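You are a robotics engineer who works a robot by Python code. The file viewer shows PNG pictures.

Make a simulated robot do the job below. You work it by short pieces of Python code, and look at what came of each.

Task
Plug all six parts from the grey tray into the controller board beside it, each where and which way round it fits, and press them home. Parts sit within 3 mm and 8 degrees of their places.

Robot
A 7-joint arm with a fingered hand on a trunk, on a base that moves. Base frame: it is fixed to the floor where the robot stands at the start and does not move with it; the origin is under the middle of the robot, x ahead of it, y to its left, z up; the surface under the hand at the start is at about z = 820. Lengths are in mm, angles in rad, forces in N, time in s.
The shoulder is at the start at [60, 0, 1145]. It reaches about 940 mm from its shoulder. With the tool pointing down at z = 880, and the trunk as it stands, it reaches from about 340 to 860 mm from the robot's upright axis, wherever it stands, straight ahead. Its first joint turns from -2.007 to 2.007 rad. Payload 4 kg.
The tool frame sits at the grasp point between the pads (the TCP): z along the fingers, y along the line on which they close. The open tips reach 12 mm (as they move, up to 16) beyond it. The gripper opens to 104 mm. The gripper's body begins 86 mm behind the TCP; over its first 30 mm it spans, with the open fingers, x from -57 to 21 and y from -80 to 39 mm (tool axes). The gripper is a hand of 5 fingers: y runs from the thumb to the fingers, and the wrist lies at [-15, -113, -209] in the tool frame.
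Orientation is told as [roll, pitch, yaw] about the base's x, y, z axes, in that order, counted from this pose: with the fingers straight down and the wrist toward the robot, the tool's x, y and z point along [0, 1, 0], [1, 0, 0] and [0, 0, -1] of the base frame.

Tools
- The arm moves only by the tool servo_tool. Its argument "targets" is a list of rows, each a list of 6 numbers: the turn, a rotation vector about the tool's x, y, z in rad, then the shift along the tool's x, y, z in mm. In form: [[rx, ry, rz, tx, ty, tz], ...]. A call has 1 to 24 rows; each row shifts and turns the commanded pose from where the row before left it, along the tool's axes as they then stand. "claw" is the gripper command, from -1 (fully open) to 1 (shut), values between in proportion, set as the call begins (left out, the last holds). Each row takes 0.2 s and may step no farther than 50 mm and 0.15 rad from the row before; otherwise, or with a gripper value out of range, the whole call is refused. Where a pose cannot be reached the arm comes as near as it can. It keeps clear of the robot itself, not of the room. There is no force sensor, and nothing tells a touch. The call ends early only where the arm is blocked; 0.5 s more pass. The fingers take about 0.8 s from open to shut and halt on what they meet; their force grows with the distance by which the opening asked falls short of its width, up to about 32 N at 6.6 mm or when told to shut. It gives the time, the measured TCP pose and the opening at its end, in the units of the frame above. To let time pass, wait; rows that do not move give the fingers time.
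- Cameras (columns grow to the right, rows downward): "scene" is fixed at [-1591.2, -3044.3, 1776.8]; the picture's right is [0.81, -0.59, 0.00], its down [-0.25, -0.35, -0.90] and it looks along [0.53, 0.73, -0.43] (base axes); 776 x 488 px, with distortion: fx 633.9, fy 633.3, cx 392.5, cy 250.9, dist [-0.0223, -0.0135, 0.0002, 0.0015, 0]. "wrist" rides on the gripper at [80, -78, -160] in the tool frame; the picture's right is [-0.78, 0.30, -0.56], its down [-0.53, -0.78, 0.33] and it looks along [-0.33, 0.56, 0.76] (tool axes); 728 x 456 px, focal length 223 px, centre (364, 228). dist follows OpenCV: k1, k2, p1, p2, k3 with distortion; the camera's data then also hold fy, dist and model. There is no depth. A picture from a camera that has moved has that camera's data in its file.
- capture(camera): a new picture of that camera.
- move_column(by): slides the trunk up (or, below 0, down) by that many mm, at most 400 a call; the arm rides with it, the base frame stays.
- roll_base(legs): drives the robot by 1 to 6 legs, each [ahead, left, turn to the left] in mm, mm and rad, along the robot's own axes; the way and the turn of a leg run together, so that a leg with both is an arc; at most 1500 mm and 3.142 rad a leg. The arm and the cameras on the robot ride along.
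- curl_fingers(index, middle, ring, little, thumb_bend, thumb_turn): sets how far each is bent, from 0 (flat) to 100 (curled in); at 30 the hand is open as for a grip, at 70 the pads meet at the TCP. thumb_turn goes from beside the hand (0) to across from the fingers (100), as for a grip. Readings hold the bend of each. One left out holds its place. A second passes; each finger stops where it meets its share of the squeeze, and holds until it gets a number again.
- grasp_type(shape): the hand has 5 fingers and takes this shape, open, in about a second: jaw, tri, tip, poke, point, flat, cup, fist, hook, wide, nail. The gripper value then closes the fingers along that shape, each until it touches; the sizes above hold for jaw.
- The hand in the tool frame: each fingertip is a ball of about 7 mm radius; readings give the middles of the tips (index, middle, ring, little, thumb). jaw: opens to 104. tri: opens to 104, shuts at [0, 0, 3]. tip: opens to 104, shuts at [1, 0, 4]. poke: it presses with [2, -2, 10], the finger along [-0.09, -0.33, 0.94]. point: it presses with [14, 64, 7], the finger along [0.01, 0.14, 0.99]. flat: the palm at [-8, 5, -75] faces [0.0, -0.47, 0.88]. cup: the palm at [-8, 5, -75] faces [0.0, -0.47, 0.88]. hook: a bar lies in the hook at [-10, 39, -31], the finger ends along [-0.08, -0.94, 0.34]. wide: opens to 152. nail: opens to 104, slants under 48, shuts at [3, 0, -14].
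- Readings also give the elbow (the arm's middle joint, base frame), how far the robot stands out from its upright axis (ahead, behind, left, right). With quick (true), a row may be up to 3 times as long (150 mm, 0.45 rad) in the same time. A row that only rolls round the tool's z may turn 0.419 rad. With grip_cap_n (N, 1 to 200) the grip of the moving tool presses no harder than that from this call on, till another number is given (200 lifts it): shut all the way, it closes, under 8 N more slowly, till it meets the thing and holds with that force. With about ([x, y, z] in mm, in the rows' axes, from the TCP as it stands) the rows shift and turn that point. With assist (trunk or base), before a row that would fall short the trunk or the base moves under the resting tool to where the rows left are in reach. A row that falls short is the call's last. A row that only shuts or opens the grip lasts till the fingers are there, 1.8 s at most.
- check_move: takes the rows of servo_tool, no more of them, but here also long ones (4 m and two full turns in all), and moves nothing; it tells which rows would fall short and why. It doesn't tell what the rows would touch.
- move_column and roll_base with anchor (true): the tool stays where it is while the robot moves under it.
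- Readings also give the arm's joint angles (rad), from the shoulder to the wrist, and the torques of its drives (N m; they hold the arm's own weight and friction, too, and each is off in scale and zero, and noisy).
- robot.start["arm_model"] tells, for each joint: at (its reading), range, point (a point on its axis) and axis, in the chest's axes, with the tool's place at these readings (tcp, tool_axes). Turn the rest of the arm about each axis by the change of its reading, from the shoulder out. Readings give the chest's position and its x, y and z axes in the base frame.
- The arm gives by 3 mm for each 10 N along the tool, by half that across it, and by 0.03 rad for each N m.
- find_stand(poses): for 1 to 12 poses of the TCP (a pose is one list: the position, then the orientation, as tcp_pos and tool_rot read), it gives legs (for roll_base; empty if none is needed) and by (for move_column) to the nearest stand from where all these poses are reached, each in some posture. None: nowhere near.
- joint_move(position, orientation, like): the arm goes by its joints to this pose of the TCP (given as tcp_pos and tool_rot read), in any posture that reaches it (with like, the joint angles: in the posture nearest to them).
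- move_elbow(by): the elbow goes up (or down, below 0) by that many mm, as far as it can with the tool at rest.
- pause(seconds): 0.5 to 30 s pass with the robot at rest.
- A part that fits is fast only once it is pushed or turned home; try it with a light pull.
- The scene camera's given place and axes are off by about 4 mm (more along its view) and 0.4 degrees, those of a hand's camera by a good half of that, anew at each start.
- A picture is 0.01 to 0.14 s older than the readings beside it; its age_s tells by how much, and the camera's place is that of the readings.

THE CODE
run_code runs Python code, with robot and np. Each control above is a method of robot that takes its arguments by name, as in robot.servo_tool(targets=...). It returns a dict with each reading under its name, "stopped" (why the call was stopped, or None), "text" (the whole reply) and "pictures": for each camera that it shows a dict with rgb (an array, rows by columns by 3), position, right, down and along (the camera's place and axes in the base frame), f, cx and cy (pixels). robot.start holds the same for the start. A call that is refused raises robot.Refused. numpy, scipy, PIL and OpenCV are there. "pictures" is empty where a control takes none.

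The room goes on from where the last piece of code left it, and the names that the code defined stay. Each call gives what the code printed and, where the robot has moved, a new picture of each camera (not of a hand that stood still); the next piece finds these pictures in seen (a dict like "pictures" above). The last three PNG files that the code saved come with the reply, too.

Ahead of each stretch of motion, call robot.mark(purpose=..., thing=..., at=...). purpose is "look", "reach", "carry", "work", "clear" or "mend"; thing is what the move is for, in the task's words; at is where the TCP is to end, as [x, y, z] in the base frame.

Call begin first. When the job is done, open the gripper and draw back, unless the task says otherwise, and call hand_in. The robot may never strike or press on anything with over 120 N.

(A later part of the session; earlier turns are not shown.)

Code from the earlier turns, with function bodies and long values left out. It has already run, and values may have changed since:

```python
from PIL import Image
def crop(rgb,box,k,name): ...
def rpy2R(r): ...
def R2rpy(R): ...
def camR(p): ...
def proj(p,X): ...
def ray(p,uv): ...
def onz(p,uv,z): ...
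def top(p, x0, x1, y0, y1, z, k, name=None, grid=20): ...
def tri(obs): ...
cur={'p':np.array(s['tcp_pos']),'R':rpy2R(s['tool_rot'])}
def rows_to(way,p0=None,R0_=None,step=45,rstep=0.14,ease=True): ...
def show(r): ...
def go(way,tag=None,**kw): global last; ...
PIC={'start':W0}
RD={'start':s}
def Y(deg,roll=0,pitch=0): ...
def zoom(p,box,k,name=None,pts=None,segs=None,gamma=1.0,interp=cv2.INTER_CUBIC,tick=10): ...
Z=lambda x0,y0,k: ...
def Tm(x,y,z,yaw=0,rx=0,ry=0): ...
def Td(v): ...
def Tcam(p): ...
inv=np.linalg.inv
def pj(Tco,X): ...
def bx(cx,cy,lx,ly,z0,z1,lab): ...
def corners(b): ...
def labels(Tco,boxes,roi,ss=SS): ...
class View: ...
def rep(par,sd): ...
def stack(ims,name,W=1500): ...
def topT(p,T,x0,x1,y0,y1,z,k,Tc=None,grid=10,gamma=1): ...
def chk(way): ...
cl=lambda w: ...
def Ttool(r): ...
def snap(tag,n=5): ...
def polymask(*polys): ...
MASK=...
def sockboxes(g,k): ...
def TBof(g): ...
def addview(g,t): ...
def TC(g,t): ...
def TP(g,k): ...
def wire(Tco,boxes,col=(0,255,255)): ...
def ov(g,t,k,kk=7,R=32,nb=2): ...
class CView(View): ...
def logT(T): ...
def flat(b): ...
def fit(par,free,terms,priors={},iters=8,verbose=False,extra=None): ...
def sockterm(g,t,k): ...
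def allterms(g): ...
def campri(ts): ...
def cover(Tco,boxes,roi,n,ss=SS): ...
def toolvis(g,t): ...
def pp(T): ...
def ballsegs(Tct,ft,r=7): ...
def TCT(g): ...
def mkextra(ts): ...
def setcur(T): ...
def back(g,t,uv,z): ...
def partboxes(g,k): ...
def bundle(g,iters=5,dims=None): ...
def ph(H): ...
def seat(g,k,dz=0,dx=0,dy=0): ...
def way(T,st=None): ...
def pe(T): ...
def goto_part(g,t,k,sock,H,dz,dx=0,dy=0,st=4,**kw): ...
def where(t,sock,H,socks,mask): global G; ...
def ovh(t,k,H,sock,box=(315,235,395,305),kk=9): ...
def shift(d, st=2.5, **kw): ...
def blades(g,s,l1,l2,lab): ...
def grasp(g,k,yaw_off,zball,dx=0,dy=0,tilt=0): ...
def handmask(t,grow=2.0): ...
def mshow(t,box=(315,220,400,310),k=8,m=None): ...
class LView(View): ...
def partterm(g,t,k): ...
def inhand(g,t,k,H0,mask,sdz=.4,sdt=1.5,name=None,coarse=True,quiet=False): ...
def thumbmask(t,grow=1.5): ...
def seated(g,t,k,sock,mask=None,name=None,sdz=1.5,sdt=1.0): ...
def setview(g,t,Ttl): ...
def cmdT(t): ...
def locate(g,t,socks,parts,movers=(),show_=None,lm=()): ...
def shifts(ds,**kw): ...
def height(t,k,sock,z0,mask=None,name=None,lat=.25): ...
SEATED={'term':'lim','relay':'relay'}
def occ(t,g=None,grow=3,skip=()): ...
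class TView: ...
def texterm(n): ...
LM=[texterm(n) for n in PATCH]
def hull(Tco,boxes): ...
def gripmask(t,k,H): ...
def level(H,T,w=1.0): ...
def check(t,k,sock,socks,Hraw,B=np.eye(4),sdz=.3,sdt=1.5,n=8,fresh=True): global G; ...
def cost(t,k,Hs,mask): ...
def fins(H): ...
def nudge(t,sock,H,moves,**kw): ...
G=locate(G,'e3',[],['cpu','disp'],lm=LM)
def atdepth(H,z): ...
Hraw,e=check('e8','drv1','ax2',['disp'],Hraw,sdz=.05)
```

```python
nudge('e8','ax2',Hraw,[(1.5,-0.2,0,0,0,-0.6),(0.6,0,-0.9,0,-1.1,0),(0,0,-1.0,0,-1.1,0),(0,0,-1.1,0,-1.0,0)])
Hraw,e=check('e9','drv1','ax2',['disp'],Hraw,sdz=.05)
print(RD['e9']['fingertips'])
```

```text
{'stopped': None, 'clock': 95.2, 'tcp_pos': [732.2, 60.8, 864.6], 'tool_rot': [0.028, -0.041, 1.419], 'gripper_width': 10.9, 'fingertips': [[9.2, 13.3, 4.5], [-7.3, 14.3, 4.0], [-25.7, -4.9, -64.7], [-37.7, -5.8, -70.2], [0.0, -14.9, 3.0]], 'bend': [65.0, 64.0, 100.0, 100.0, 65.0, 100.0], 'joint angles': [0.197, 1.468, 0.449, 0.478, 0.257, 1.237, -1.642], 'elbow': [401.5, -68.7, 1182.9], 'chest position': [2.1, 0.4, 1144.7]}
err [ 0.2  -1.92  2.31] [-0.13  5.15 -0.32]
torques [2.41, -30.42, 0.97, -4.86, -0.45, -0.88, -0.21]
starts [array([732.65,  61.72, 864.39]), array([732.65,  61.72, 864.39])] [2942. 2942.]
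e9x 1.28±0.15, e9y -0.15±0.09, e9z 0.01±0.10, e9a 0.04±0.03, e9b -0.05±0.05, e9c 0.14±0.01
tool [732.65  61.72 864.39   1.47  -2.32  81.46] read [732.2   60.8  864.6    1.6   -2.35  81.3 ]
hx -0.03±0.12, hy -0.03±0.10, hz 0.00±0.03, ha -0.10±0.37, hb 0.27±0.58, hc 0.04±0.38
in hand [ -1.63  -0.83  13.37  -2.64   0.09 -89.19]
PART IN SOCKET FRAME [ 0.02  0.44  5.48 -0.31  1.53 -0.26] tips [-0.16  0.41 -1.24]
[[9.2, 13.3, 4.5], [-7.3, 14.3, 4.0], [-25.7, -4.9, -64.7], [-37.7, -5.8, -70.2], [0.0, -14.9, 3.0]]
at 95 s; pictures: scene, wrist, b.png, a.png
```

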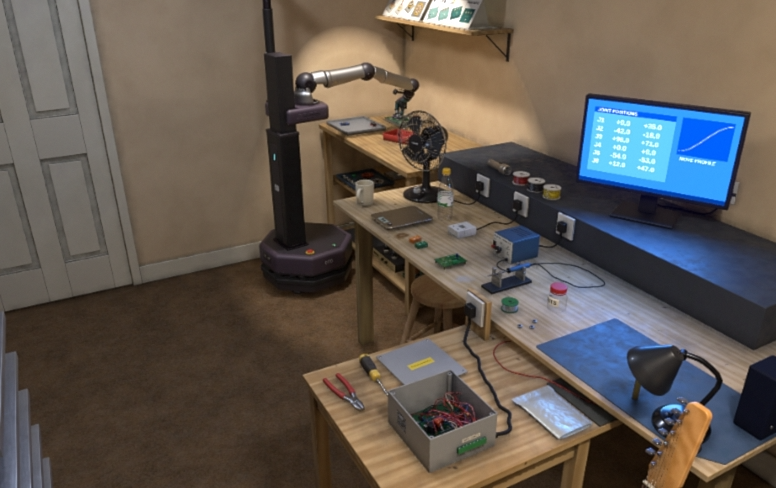

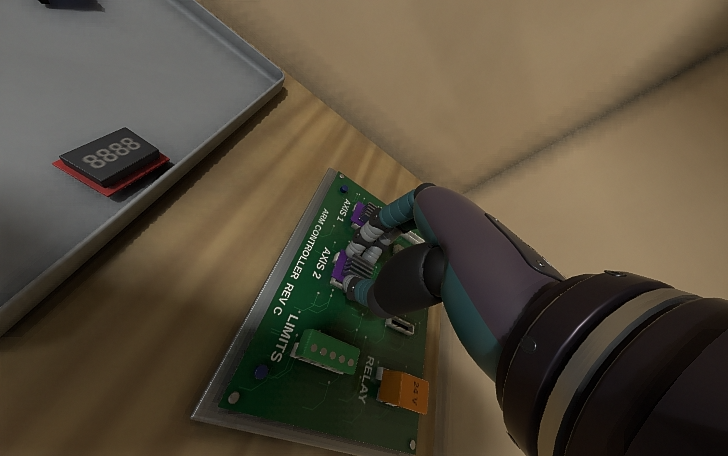

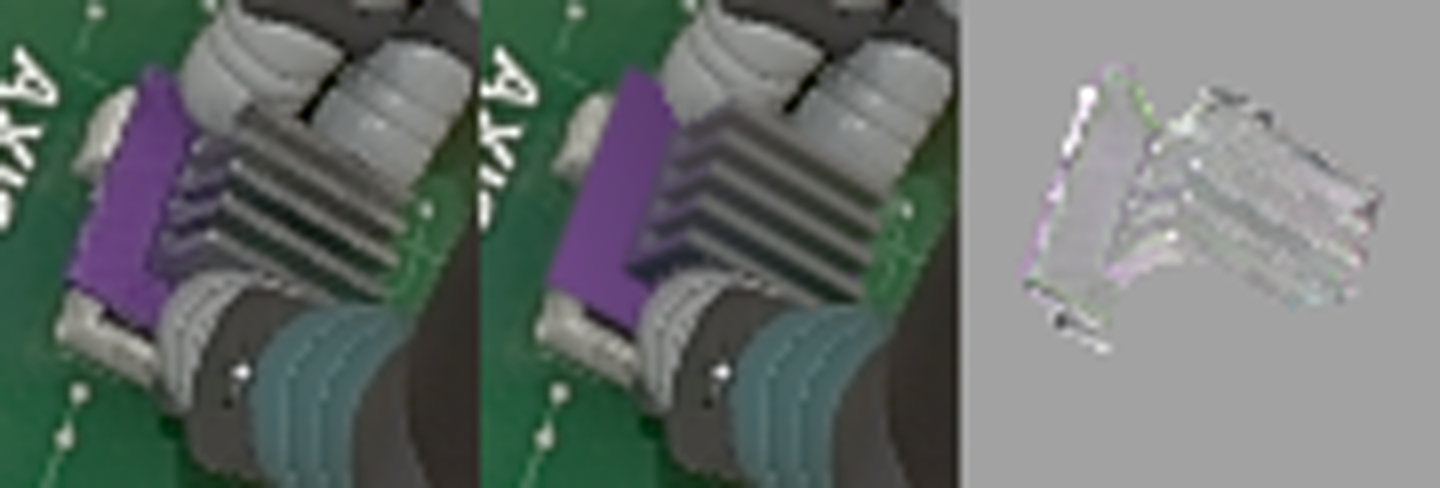

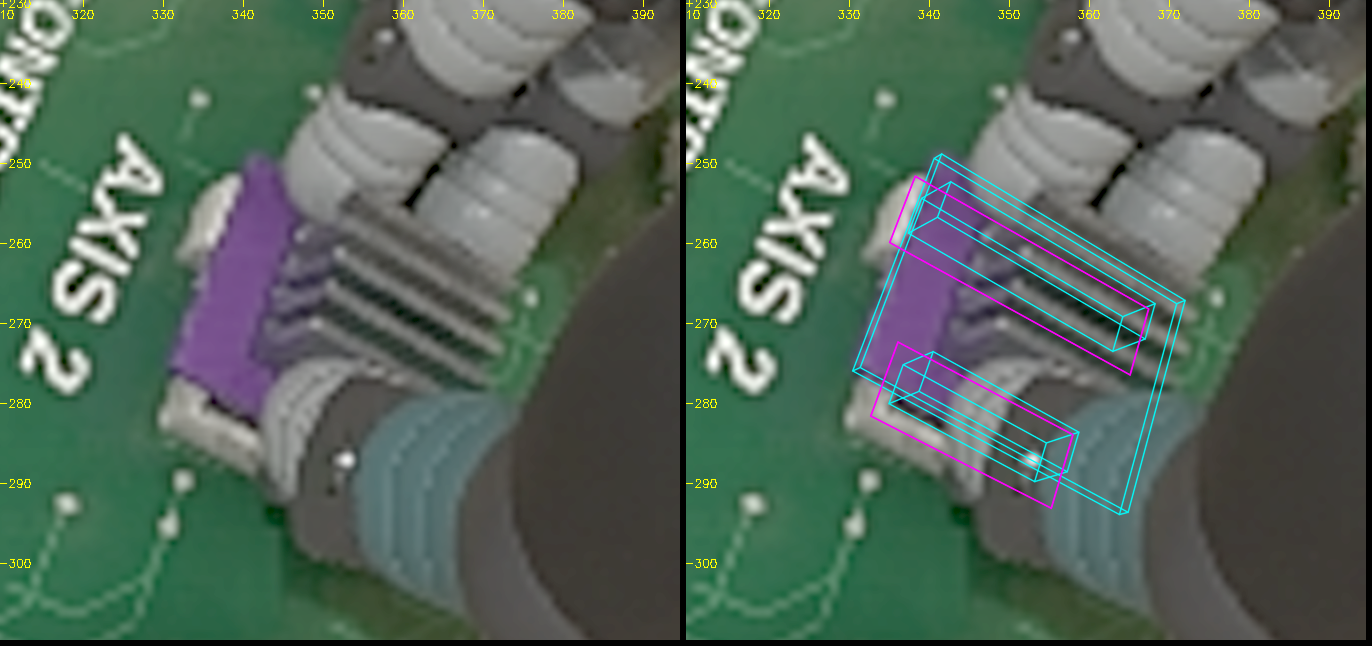

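```python
nudge('e9','ax2',Hraw,[(-0.3,0.2,-3,0,-0.9,0),(0,0.3,-12,0,0,0,2.5)],grip_cap_n=28)
Hraw,e=check('e10','drv1','ax2',['disp'],Hraw,sdz=1.0)
print(RD['e10']['fingertips'])
print(height('e10','drv1','ax2',1.0,mask=gripmask('e10','drv1',Hraw),name='c.png'))
```

```text
{'stopped': None, 'clock': 97.0, 'tcp_pos': [730.0, 60.4, 858.4], 'tool_rot': [-0.001, -0.05, 1.423], 'gripper_width': 10.7, 'fingertips': [[7.1, 11.9, 3.8], [-13.0, 15.2, 5.5], [-25.0, -4.2, -64.9], [-37.7, -5.8, -70.2], [-1.9, -14.2, 3.0]], 'bend': [66.0, 63.0, 100.0, 100.0, 65.0, 100.0], 'joint angles': [0.211, 1.463, 0.457, 0.522, 0.262, 1.189, -1.677], 'elbow': [401.7, -70.0, 1184.6], 'chest position': [-1.0, 0.5, 1147.0]}
err [-1.45 -2.9  11.13] [ 6.45 -9.25  2.43]
torques [0.2, -16.58, -0.81, -2.25, -1.73, -2.59, -0.28]
starts [array([730.83,  61.66, 858.45]), array([728.58,  61.86, 858.33])] [3059. 9265.]
e10x -0.46±0.13, e10y -0.02±0.09, e10z 0.62±0.10, e10a -0.03±0.03, e10b 0.06±0.05, e10c 0.12±0.01
tool [730.83  61.66 858.45  -0.09  -2.86  81.57] read [730.    60.4  858.4   -0.06  -2.86  81.53]
hx -0.12±0.28, hy -0.20±0.31, hz 0.37±0.52, ha 0.00±0.45, hb -0.16±0.66, hc -0.16±0.47
in hand [ -3.39  -0.73  12.31  -3.06  -0.38 -89.25]
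PART IN SOCKET FRAME [ 0.35  0.28  0.65 -0.2  -0.51 -0.31] tips [ 0.41  0.26 -6.07]
[[7.1, 11.9, 3.8], [-13.0, 15.2, 5.5], [-25.0, -4.2, -64.9], [-37.7, -5.8, -70.2], [-1.9, -14.2, 3.0]]
e10 height hx 0.00±0.07, hy -0.01±0.08, hz 1.23±0.19, ha -0.07±0.32, hb -0.11±0.39, hc -0.17±0.33
1.2330414251744628
at 97 s; pictures: scene, wrist, b.png, a.png, c.png
```

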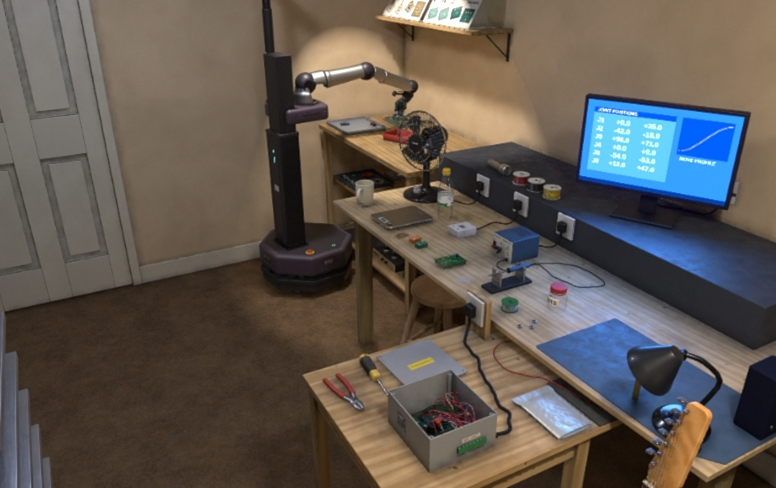

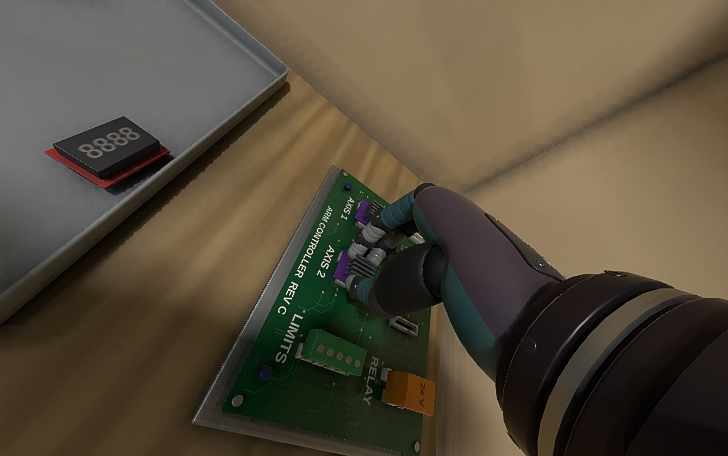

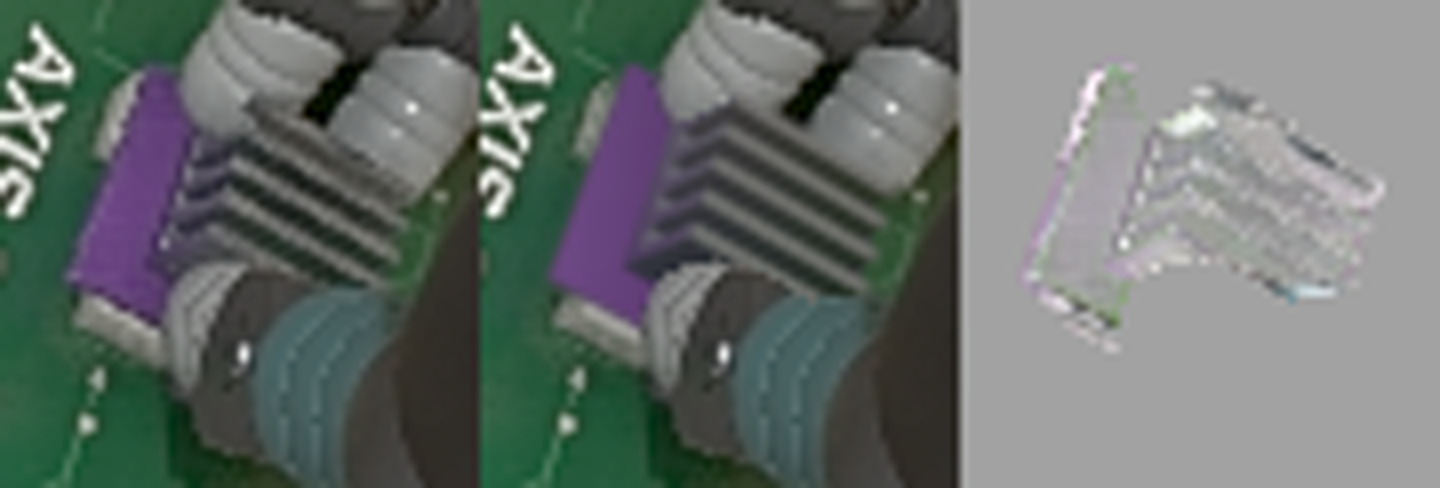

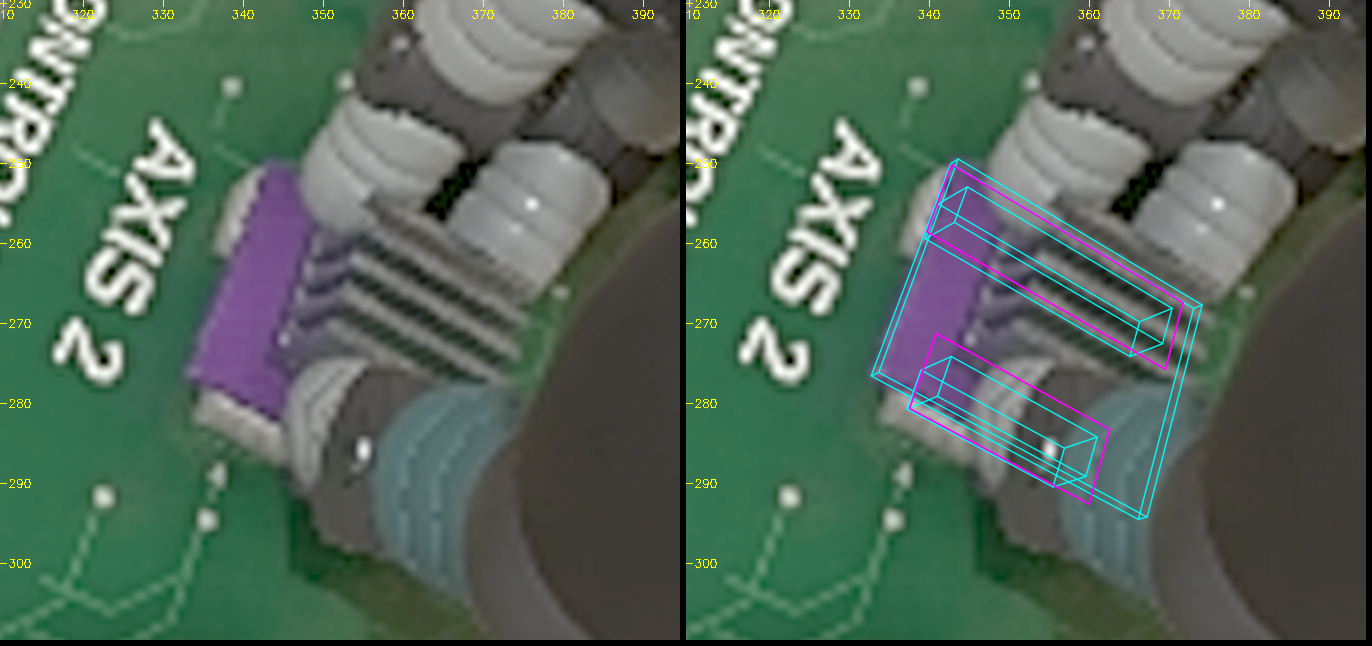

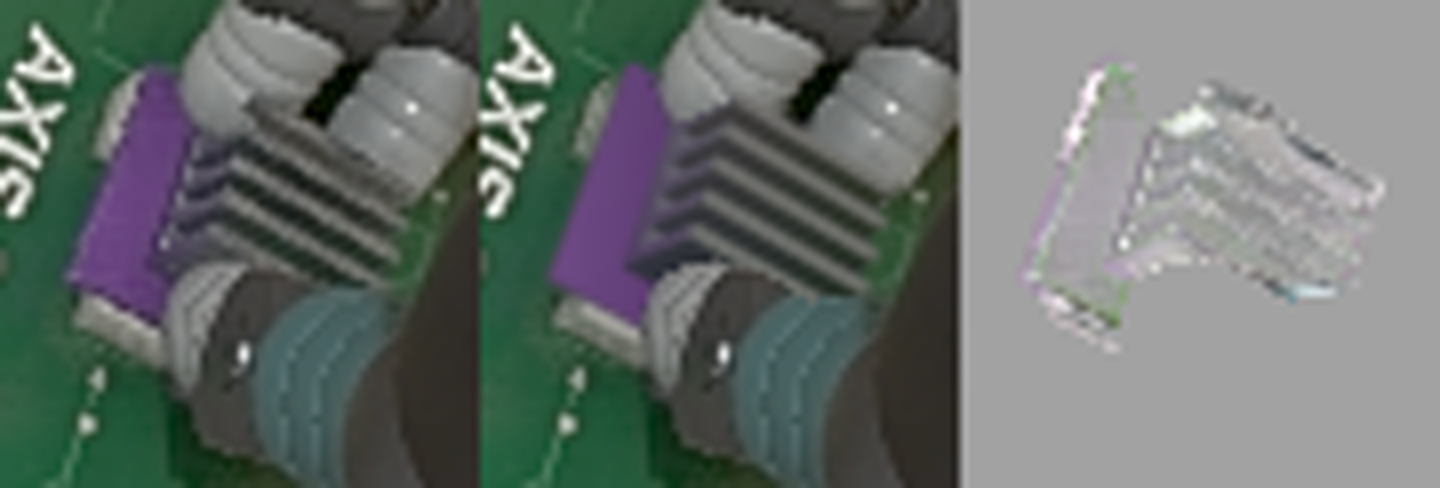

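```python
print(RD['d24']['fingertips'],RD['d24']['gripper_width'],cl(28),cl(30))
print(RD['e10']["joints allow a turn about the tool's z of"], RD['e10']['trunk travel left (down, up)'], RD['e10']['stands out'])
Tg=grasp(G,'disp',0,8.6); pp('grasp',Tg) if False else print(np.round(Tg,2))
TT=Tm(575,110,0,-7.3)
print('disp in TT',np.round((inv(TT)@TP(G,'disp'))[:3,3],2))
ims=[]
for t in ['e1','e3','e7','e10']:
    ims.append(topT(PIC[t],TT,-55,25,-70,10,840,6,Tc=TC(G,t),gamma=0.8))
stack(ims,'a.png',W=1000)
for b in partboxes(G,'disp'): print(b)
```

```text
[[9.4, 20.8, 3.8], [-9.0, 21.1, 4.5], [-24.7, -5.1, -57.7], [-36.5, -7.4, -62.8], [-0.8, -22.0, 3.4]] 29.1 0.46153846153846156 0.42307692307692313
[3.142, -0.175] [-725.0, 265.0] [795.0, 276.0, 276.0, 276.0]
[[ -0.24  -0.97   0.   548.5 ]
 [ -0.97   0.24   0.    83.51]
 [  0.     0.    -1.   841.8 ]
 [  0.     0.     0.     1.  ]]
disp in TT [-22.28 -29.31 830.6 ]
(array([-15.96, -22.92,   0.  ]), array([15.96, 22.92,  1.69]), (2, 2, 1))
(array([-11.57, -19.7 ,   1.69]), array([11.57, 19.7 , 10.36]), (5, 6, 3))
(array([ -5.5 , -15.  ,  10.36]), array([ 5.5 , 15.  , 10.41]), 7)
(array([-8.  , 16.72, -6.72]), array([ 8.  , 21.48,  0.  ]), 4)
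(array([-13.  , -21.48,  -6.72]), array([ 13.  , -16.72,   0.  ]), 4)
at 97 s; pictures: a.png
```

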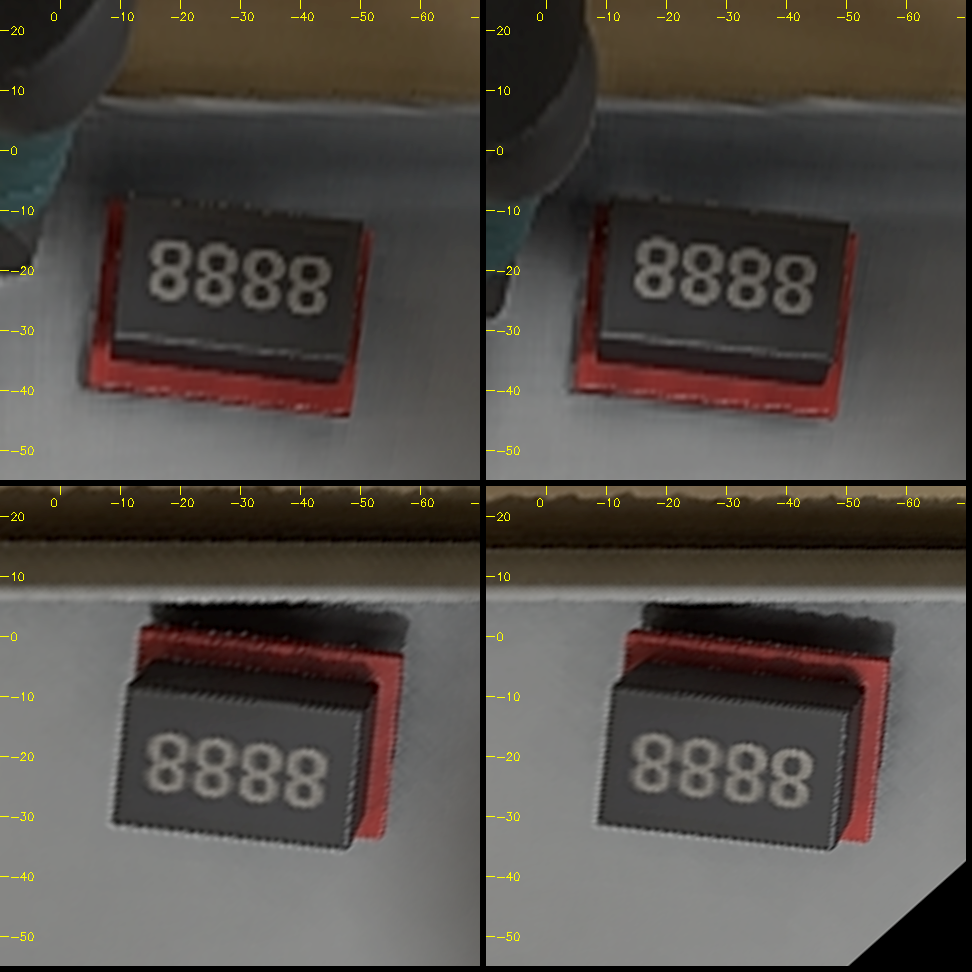

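```python
Tc=TCT(G)
def backx(u,v,x):
    d=Tc[:3,:3]@np.array([(u-364)/223,(v-228)/223,1.]); s=(x-Tc[0,3])/d[0]; return Tc[:3,3]+s*d
a=zoom(PIC['d24'],(325,250,450,340),8,gamma=0.7)
Image.fromarray(a).save('a.png')
for uv in [(351,288),(357,292),(366,299),(378,302),(400,290)]:
    print(uv,[np.round(backx(*uv,x),1) for x in (0,4,8)])
print(robot.start['arm_model'] if False else [ (j['range']) for j in robot.start['arm_model']['joints']] if 'joints' in robot.start['arm_model'] else robot.start['arm_model'])
```

```text
(351, 288) [array([  0. ,  32.1, 181.9]), array([  4. ,  30.7, 173.3]), array([  8. ,  29.3, 164.7])]
(357, 292) [array([ -0. ,  32.4, 182.2]), array([  4. ,  31.3, 173.9]), array([  8. ,  30.2, 165.6])]
(366, 299) [array([ -0. ,  32.8, 182.6]), array([  4. ,  32.1, 174.6]), array([  8. ,  31.5, 166.7])]
(378, 302) [array([  0. ,  33.2, 183.2]), array([  4. ,  32.9, 175.9]), array([  8. ,  32.5, 168.7])]
(400, 290) [array([  0. ,  33.3, 184.7]), array([  4. ,  33.1, 179. ]), array([  8. ,  32.9, 173.3])]
{'at': [0.62361, 0.28309, -0.22759, 1.75318, 0.77196, 0.79604, -1.29556], 'range': [[-1.95477, 1.95477], [-0.31416, 2.70526], [-2.56563, 2.56563], [0.03491, 2.6529], [-2.86234, 2.86234], [-2.00713, 2.00713], [-3.00197, 3.00197]], 'point': [[59.0, 0.2, -99.8], [58.9, 0.2, 0.2], [82.7, -16.9, 101.0], [138.0, -56.8, 336.3], [202.6, -133.8, 286.9], [339.8, -297.5, 181.9], [381.9, -297.6, 126.0]], 'axis': [[0.0009, -0.0002, -1.0], [0.5839, 0.8118, 0.0004], [0.2259, -0.1629, 0.9604], [0.7448, 0.6643, -0.0625], [0.5765, -0.6878, -0.4411], [0.7681, 0.2719, 0.5798], [0.6025, -0.0002, -0.7981]], 'slides': [False, False, False, False, False, False, False], 'tcp': [453.4, -282.6, -27.2], 'tool_axes': [[0.0, 1.0, -0.0003], [1.0, 0.0, 0.0009], [0.0009, -0.0003, -1.0]]}
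at 97 s; pictures: a.png
```

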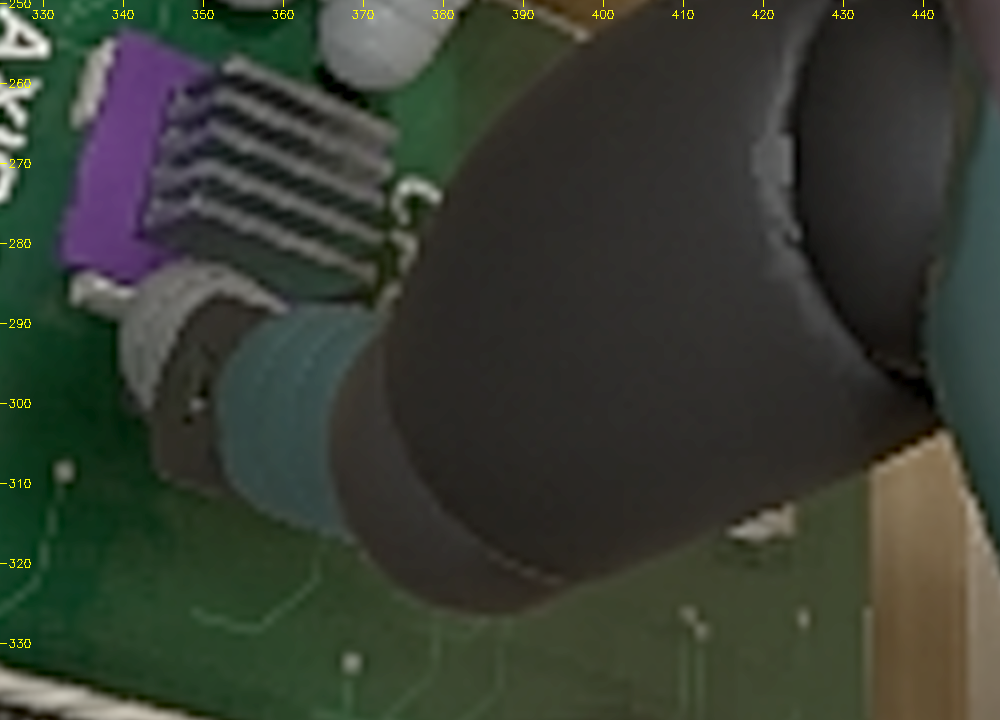

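```python
Tc=inv(TCT(G)); print(np.round(Tc,2))
for uv in [(351,294),(356,300),(366,303),(381,307),(400,290)]:
    print(uv,[np.round(backx(*uv,x),1) for x in (-1,3,7)])
P=np.array([[-0.8,-22,3.4]]); q=(TCT(G)[:3,:3]@P.T).T+TCT(G)[:3,3]; print(364+223*q[:,0]/q[:,2],228+223*q[:,1]/q[:,2],7*223/q[:,2])
```

```text
[[  -0.78   -0.53   -0.34   78.77]
 [   0.29   -0.78    0.56  -78.42]
 [  -0.56    0.33    0.76 -158.11]
 [   0.      0.      0.      1.  ]]
(351, 294) [array([ -1. , -23.7,   0.5]), array([  3. , -26.5,  -7.5]), array([  7. , -29.2, -15.4])]
(356, 300) [array([ -1. , -29.7, -10.6]), array([  3. , -32.2, -18. ]), array([  7. , -34.6, -25.4])]
(366, 303) [array([ -1. , -33.2, -25.6]), array([  3. , -35.5, -32.2]), array([  7. , -37.8, -38.9])]
(381, 307) [array([ -1. , -37.2, -43.9]), array([  3. , -39.3, -49.6]), array([  7. , -41.3, -55.4])]
(400, 290) [array([ -1. , -27.9, -58.2]), array([  3. , -30.4, -63.2]), array([  7. , -33. , -68.2])]
[349.65] [292.28] [8.63]
at 97 s; pictures: none, as the robot has not moved
```

```python
Tg=grasp(G,'disp',0,8.9,dx=2.7); print(np.round(Tg,2))
Th=grasp(G,'disp',0,8.9+20,dx=1.2)
p0=cur['p'].copy(); R0c=cur['R'].copy(); print(p0)
W=[(p0+[0,0,11.3+24],R0c,12),(np.array([670,68,892.]),Y(102),30),(np.array([585,78,882.]),Y(146),30),(Th[:3,3],Th[:3,:3],20)]
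rows=rows_to(W)
print(type(rows),len(rows))
rr=rows[0] if isinstance(rows,tuple) else rows
print(len(rr))
print(robot.check_move(targets=[list(map(float,r)) for r in rr])['text'])
```

```text
[[ -0.24  -0.97   0.   545.88]
 [ -0.97   0.24   0.    84.16]
 [  0.     0.    -1.   842.1 ]
 [  0.     0.     0.     1.  ]]
[731.45  63.3  847.27]
<class 'tuple'> 3
15
every row is in reach
fingertips at the last pose, as now bent (base frame): [[535.0, 78.0, 857.0], [537.0, 98.0, 856.0], [558.0, 105.0, 926.0], [562.0, 117.0, 931.0], [562.0, 81.0, 858.0]]
at 97 s; pictures: scene, wrist
```

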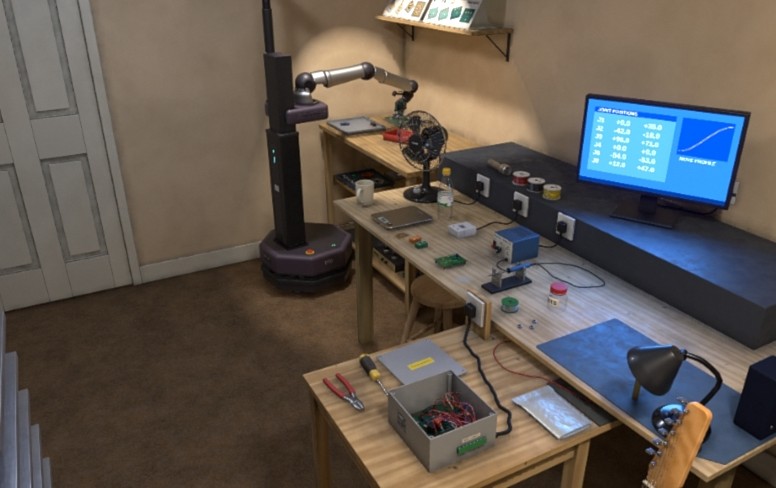

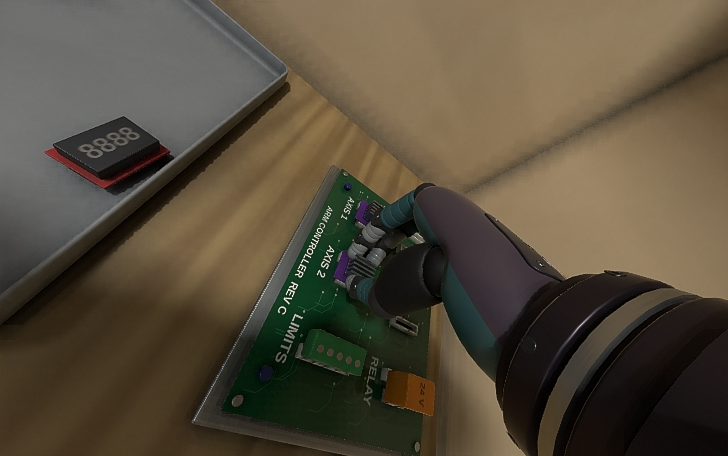

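```python
robot.mark(purpose='clear',thing='second driver',at=[731,63,882])
p0=cur['p'].copy(); R0c=cur['R'].copy()
go([(p0+[0,-0.3,10.8],R0c,6)])
r=robot.servo_tool(targets=[[0,0,0,0,0,0]],claw=cl(26),grip_cap_n=8); 
last=r
print(r['fingertips'],r['gripper_width'],r['tcp_pos'])
SEATED['drv1']='ax2'
snap('e11',6); addview(G,'e11')
MASK['e11']=handmask('e11')|occ('e11')
locate(G,'e11',['ax2'][:0],['disp'],lm=LM)
print(height('e11','drv1','ax2',1.0,mask=thumbmask('e11')|handmask('e11'),name='c.png'))
```

```text
{'stopped': None, 'clock': 97.6, 'tcp_pos': [729.9, 60.5, 858.7], 'tool_rot': [0.006, -0.045, 1.428], 'gripper_width': 10.5, 'fingertips': [[7.1, 11.9, 3.8], [-14.4, 15.5, 5.5], [-25.0, -4.2, -64.9], [-37.7, -5.8, -70.2], [-0.5, -13.5, 2.8]], 'bend': [66.0, 63.0, 100.0, 100.0, 65.0, 100.0], 'joint angles': [0.209, 1.457, 0.456, 0.522, 0.257, 1.197, -1.674], 'elbow': [399.9, -71.5, 1183.4], 'chest position': [1.8, 0.3, 1145.9]}
err [-1.55 -2.5   0.63] [ 2.55 -1.59  7.76]
[[8.1, 19.3, 3.5], [-8.7, 20.8, 3.4], [-24.0, -6.5, -55.9], [-36.8, -7.6, -62.7], [1.0, -20.8, 2.8]] 27.5 [731.6, 59.5, 856.2]
starts [array([732.43,  60.25, 855.76]), array([731.98,  62.2 , 857.19])] [ 5821. 14178.]
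e11x 2.74±0.07, e11y -0.74±0.09, e11z 1.65±0.06, e11a 0.06±0.03, e11b 0.44±0.02, e11c -0.02±0.01
tool [732.43  60.25 855.76   0.62  -2.1   81.28] read [731.6   59.5  856.2    0.4   -2.23  81.19]
e11 height hx -0.19±0.07, hy 0.15±0.08, hz 0.18±0.19, ha -0.75±0.33, hb -0.90±0.42, hc -1.19±0.37
0.18024027883612814
at 99 s; pictures: scene, wrist, c.png
```

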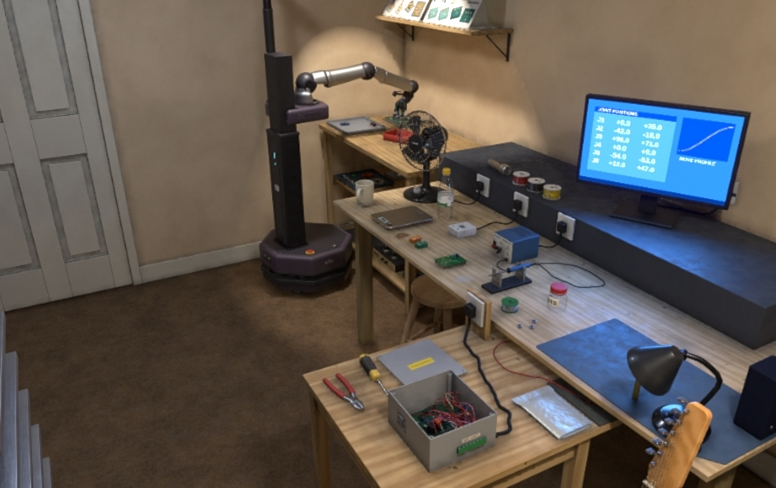

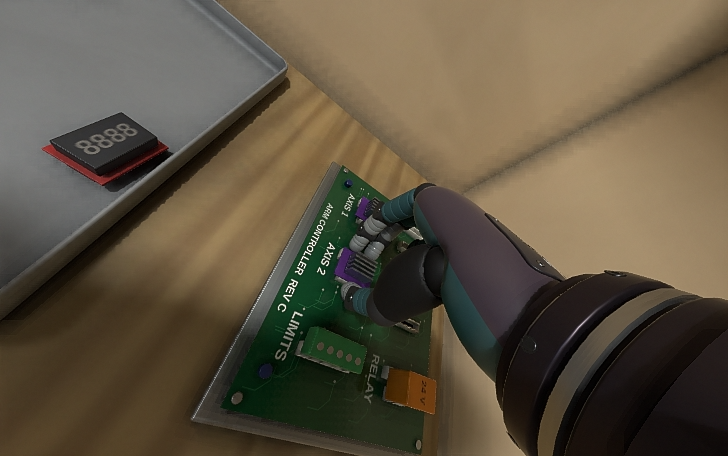

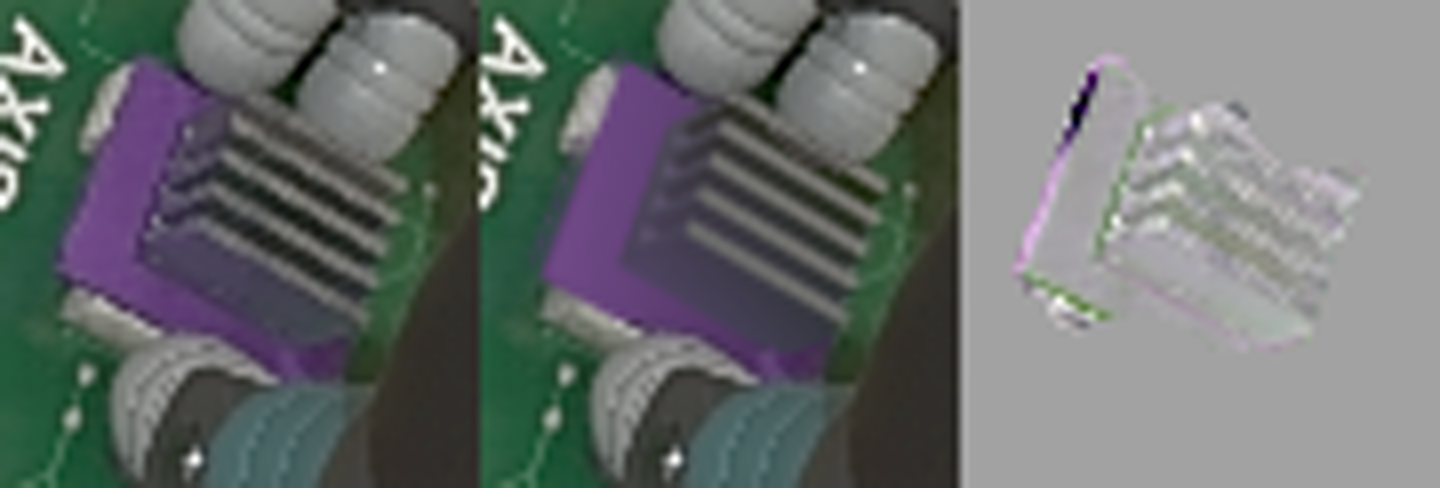

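```python
p0=cur['p'].copy(); R0c=cur['R'].copy()
go([(p0+[0,0,25],R0c,14)],ease=True) if False else None
robot.mark(purpose='reach',thing='display',at=[float(v) for v in Tg[:3,3]])
W=[(p0+[0,0,25],R0c,14),(np.array([670,68,892.]),Y(102),32),(np.array([585,78,882.]),Y(146),32),(Th[:3,3],Th[:3,:3],20)]
go(W)
snap('f1',6); addview(G,'f1')
print(RD['f1']['fingertips'],RD['f1']["joints allow a turn about the tool's z of"])
```

```text
{'stopped': None, 'clock': 102.5, 'tcp_pos': [548.8, 82.4, 862.4], 'tool_rot': [0.0, 0.002, 2.895], 'gripper_width': 26.6, 'fingertips': [[8.1, 19.3, 3.5], [-8.7, 20.8, 3.4], [-25.0, -7.2, -55.1], [-35.8, -8.5, -62.7], [1.0, -20.8, 2.8]], 'bend': [60.0, 60.0, 95.0, 96.0, 59.0, 100.0], 'joint angles': [0.129, 1.227, 0.499, 1.042, -0.204, 1.538, -2.625], 'elbow': [386.1, -40.3, 1262.0], 'chest position': [4.0, -0.2, 1145.6]}
err [ 1.46 -1.4   0.3 ] [-0.48 -1.94 -6.02]
[[8.1, 19.3, 3.5], [-8.7, 20.8, 3.4], [-25.0, -7.2, -55.1], [-35.8, -8.5, -62.7], [1.0, -20.8, 2.8]] [6.283, -0.873]
at 103 s; pictures: scene, wrist
```

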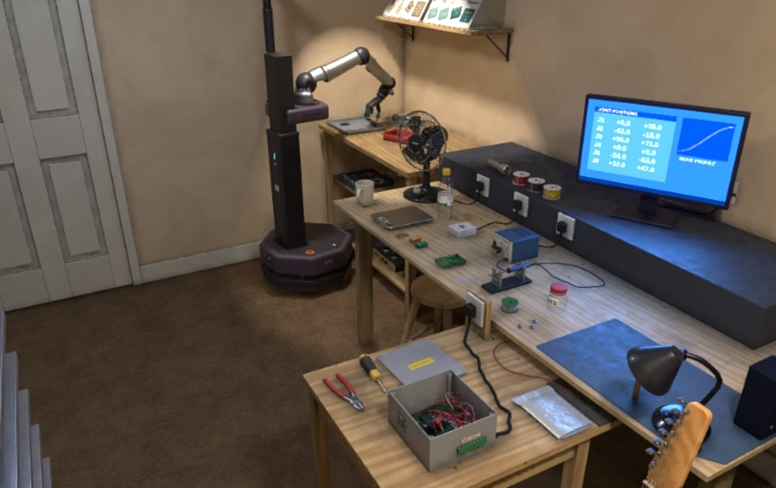

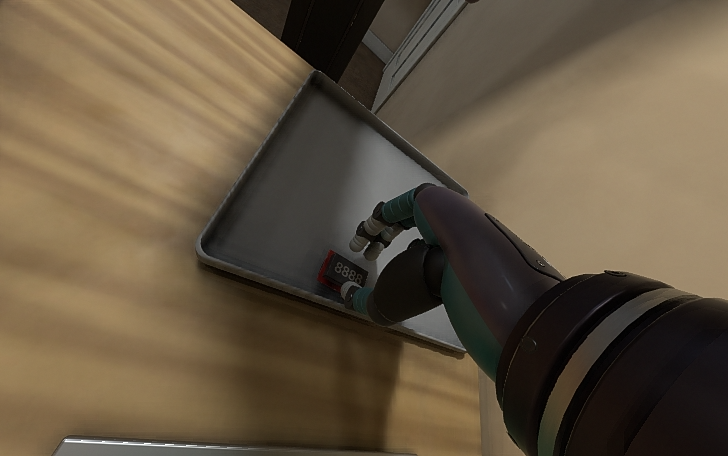

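```python
MASK['f1']=handmask('f1')
locate(G,'f1',[],['disp'],show_='a.png')
Tv=toolvis(G,'f1')
print('tool in display frame',np.round((inv(TP(G,'disp'))@Tv)[:3,3],2))
Hq=inv(Tv)@TP(G,'disp'); print(np.round(Hq,2))
b=zoom(PIC['f1'],(300,225,400,325),8,gamma=0.6); Image.fromarray(b).save('b.png')
```

```text
starts [array([547.78,  81.88, 861.99]), array([547.78,  81.88, 861.99])] [386. 386.]
f1x 0.09±0.34, f1y -0.53±0.36, f1z 0.43±0.49, f1a -0.05±0.08, f1b 0.06±0.08, f1c 0.00±0.08
tool [547.78  81.88 861.99  -0.04   0.14 165.89] read [548.8   82.4  862.4    0.     0.11 165.87]
tool in display frame [ 1.    1.5  30.98]
[[ 0.01  1.   -0.   -1.45]
 [ 1.   -0.01 -0.   -0.89]
 [-0.   -0.   -1.   30.98]
 [ 0.    0.    0.    1.  ]]
at 103 s; pictures: a.png, b.png
```

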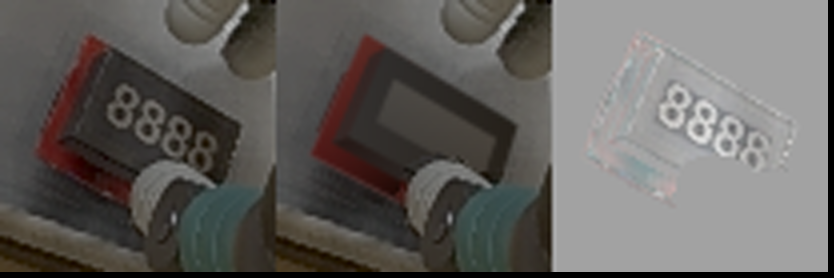

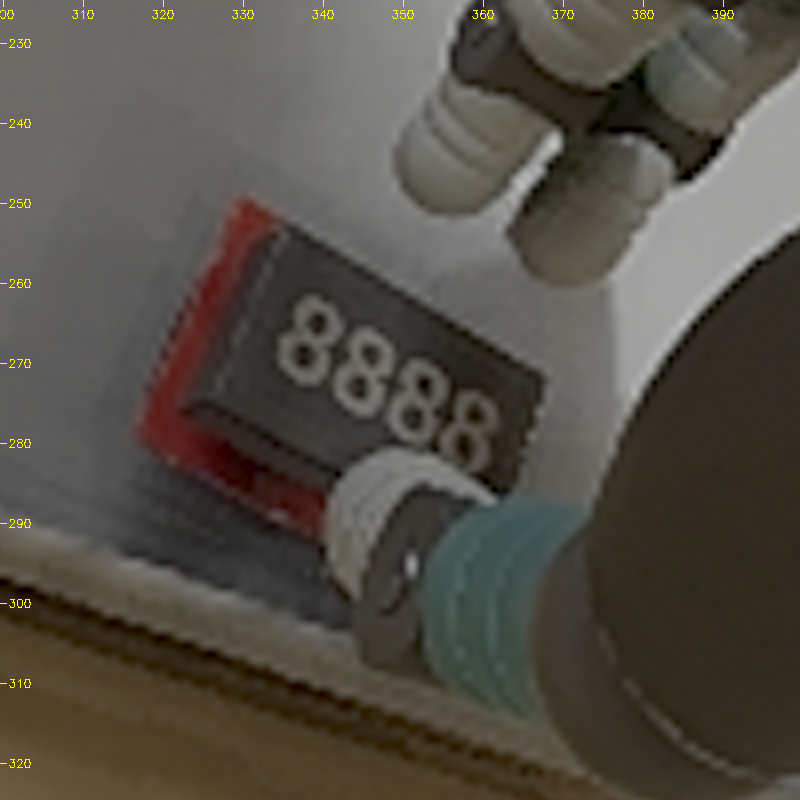

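```python
Rd=TP(G,'disp')[:3,:3]
p0=cur['p'].copy(); R0c=Y(166.2+0.3)
W=[(p0+Rd@[0.1,-1.6,-15.5],R0c,7),(p0+Rd@[1.5,-1.6,-19.3],R0c,2.2)]
go(W)
snap('f2',8); addview(G,'f2')
MASK['f2']=handmask('f2')
locate(G,'f2',[],['disp'],show_='a.png')
Tv=toolvis(G,'f2')
print('tool in display frame',np.round((inv(TP(G,'disp'))@Tv)[:3,3],2), RD['f2']['fingertips'],RD['f1']['joint torques'],RD['f2']['joint torques'])
b=zoom(PIC['f2'],(300,225,400,325),8,gamma=0.6); Image.fromarray(b).save('b.png')
```

```text
{'stopped': None, 'clock': 104.1, 'tcp_pos': [545.6, 84.3, 841.8], 'tool_rot': [0.001, 0.003, 2.903], 'gripper_width': 24.7, 'fingertips': [[8.1, 19.3, 3.5], [-8.7, 20.8, 3.4], [-25.0, -7.2, -55.1], [-35.8, -8.5, -62.7], [1.0, -20.8, 2.8]], 'bend': [60.0, 60.0, 95.0, 96.0, 61.0, 100.0], 'joint angles': [0.119, 1.265, 0.492, 1.031, -0.215, 1.515, -2.63], 'elbow': [389.5, -38.8, 1252.1], 'chest position': [3.9, -0.2, 1145.6]}
err [-0.66 -1.41 -1.  ] [-1.68 -2.68 -2.97]
starts [array([547.74,  83.97, 841.4 ]), array([547.71,  83.98, 841.42])] [407. 408.]
f2x 0.76±0.33, f2y -1.13±0.35, f2z -1.00±0.52, f2a -0.09±0.08, f2b 0.04±0.08, f2c 0.00±0.09
tool [547.74  83.97 841.4    0.03   0.26 166.34] read [545.6   84.3  841.8    0.06   0.17 166.33]
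tool in display frame [ 2.41 -1.06 11.92] [[8.1, 19.3, 3.5], [-8.7, 20.8, 3.4], [-25.0, -7.2, -55.1], [-35.8, -8.5, -62.7], [1.0, -20.8, 2.8]] [0.03, -30.52, 3.2, -3.99, 0.28, 0.56, 0.02] [0.14, -30.17, 3.16, -3.52, 0.27, 0.41, 0.02]
at 104 s; pictures: scene, wrist, a.png, b.png
```

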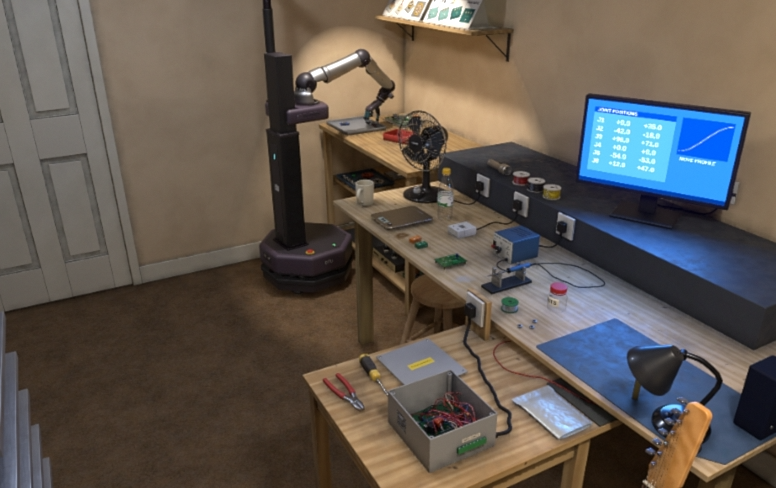

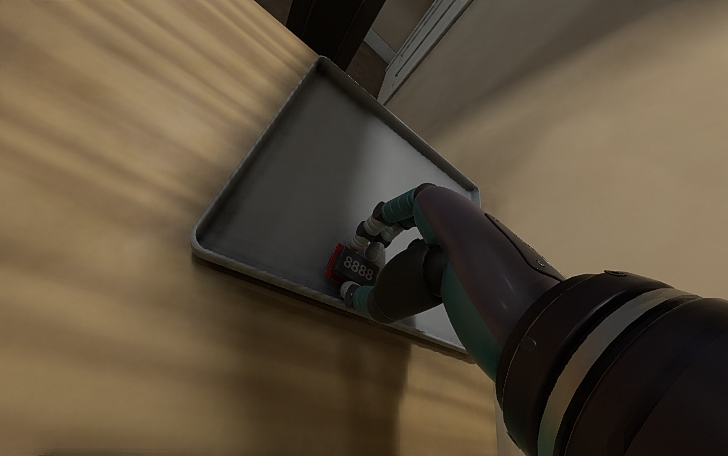

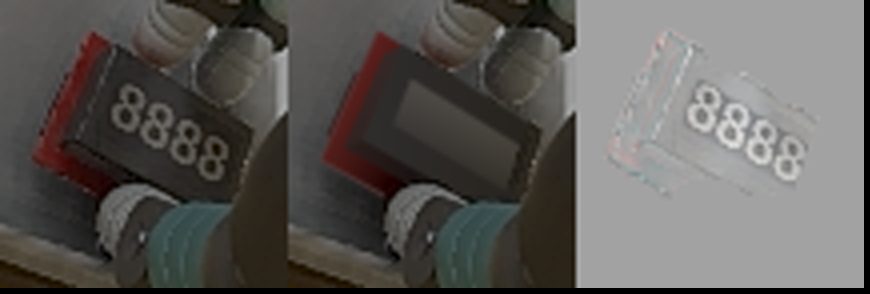

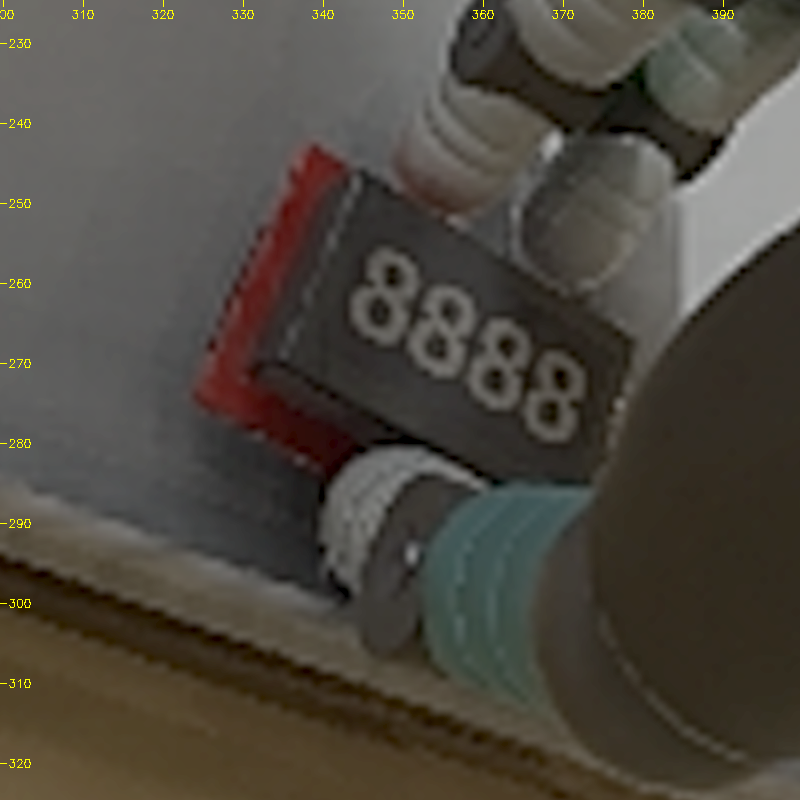

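```python
print(np.round(TP(G,'disp'),2)); print(np.round(toolvis(G,'f2'),2)); print(G['tz'],G['dispX'],G['dispY'],G['dispA'])
print(np.round(inv(TP(G,'disp'))@toolvis(G,'f2'),2))
print(inv, np.round(np.linalg.inv(TP(G,'disp'))@toolvis(G,'f2'),2))
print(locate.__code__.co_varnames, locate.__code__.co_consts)
```

```text
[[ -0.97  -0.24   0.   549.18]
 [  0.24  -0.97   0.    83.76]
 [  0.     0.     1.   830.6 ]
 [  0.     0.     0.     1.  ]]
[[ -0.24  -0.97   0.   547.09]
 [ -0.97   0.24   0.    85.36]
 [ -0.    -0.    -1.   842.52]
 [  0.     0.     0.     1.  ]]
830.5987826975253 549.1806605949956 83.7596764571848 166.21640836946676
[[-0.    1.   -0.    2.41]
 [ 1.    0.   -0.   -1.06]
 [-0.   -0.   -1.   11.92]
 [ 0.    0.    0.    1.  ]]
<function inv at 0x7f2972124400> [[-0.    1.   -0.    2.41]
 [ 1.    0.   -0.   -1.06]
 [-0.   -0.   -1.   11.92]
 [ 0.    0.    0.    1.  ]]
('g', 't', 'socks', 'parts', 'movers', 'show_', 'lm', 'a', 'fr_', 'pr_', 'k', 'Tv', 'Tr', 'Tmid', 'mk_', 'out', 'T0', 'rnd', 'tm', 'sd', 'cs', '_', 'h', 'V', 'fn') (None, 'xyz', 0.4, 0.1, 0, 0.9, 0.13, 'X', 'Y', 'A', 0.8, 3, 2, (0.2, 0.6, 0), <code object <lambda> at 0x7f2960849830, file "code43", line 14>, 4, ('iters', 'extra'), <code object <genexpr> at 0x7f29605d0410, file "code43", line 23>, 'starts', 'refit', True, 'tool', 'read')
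at 104 s; pictures: none, as the robot has not moved
```

```python
import dis, io
s=io.StringIO(); dis.dis(locate,file=s); txt=s.getvalue()
# compact listing
out=[]
for ins in dis.get_instructions(locate):
    if ins.starts_line: out.append('\n%d:'%ins.starts_line)
    if ins.opname.startswith(('LOAD','STORE')): out.append(('=' if ins.opname.startswith('STORE') else '')+str(ins.argrepr)[:24])
    elif ins.opname.startswith(('CALL','BINARY','POP_JUMP','FOR','COMPARE')): out.append('<'+ins.opname[:12].lower()+'>')
print(' '.join(out))
```

```text
1: 
1: 
1: addview + NULL g t <call> 
1: AX a <for_iter> =a t a <binary_op> a 'xyz' <pop_jump_if_> 0.4 0.1 =fr_ =a AX a <for_iter> =a t a <binary_op> 0 a 'xyz' <pop_jump_if_> 0.9 0.13 =pr_ =a 
1: movers <for_iter> =k, fr_ update + NULL|self k 'X' <binary_op> 0.4 k 'Y' <binary_op> 0.4 k 'A' <binary_op> 0.8 <call> 
1: toolvis + NULL g t <call> =Tv Ttool + NULL RD t <binary_subsc> <call> =Tr, Tv copy + NULL|self <call> =Tmid, Tv None 3 3 <binary_subsc> Tr None 3 3 <binary_subsc> <binary_op> 2 <binary_op> (0.2, 0.6, 0) <binary_op> Tmid None 3 3 = 
1: lm movers parts socks t <code object <lambda> at =mk_ 
1: =out 
1: Tmid cmdT + NULL t <call> <for_iter> =T0 
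1: setview + NULL g t T0 <call> =h 
1: range + NULL 3 <call> <for_iter> =rnd 
1: mk_ h <call> =tm fit + NULL h fr_ tm pr_ 4 mkextra + NULL t <call> ('iters', 'extra') <call_kw> =h =sd 
1: 
1: out append + NULL|self h sd tm <call> 
1: 
1: out 0 <binary_subsc> 2 <binary_subsc> =tm =cs 
1: out <for_iter> =h =_ 
1: cs append + NULL|self sum + NULL h <code object <genexpr> a tm <call> <call> <call> 
1: 
1: print + NULL 'starts' out h _ <for_iter> =h =_ pp + NULL toolvis + NULL h t <call> <call> None 3 <binary_slice> =_ =h np round + NULL|self cs <call> <call> 
1: out int + NULL np argmin + NULL|self cs <call> <call> <binary_subsc> =g =sd =tm 
1: tm <for_iter> =V =fn V res fn g <call> 'refit' True <call_functio> 
1: rep + NULL g sd <call> print + NULL 'tool' pp + NULL toolvis + NULL g t <call> <call> 'read' pp + NULL Ttool + NULL RD t <binary_subsc> <call> <call> <call> 
1: show_ <pop_jump_if_> stack + NULL tm V _ <for_iter> =V =_ V pair + NULL|self 4 <call> =_ =V show_ <call> 
1: g 
1: 
1: =a 
1: 
1: =a 
1: 
1: =_ =h 
1: 
1: =_ =V
at 104 s; pictures: none, as the robot has not moved
```

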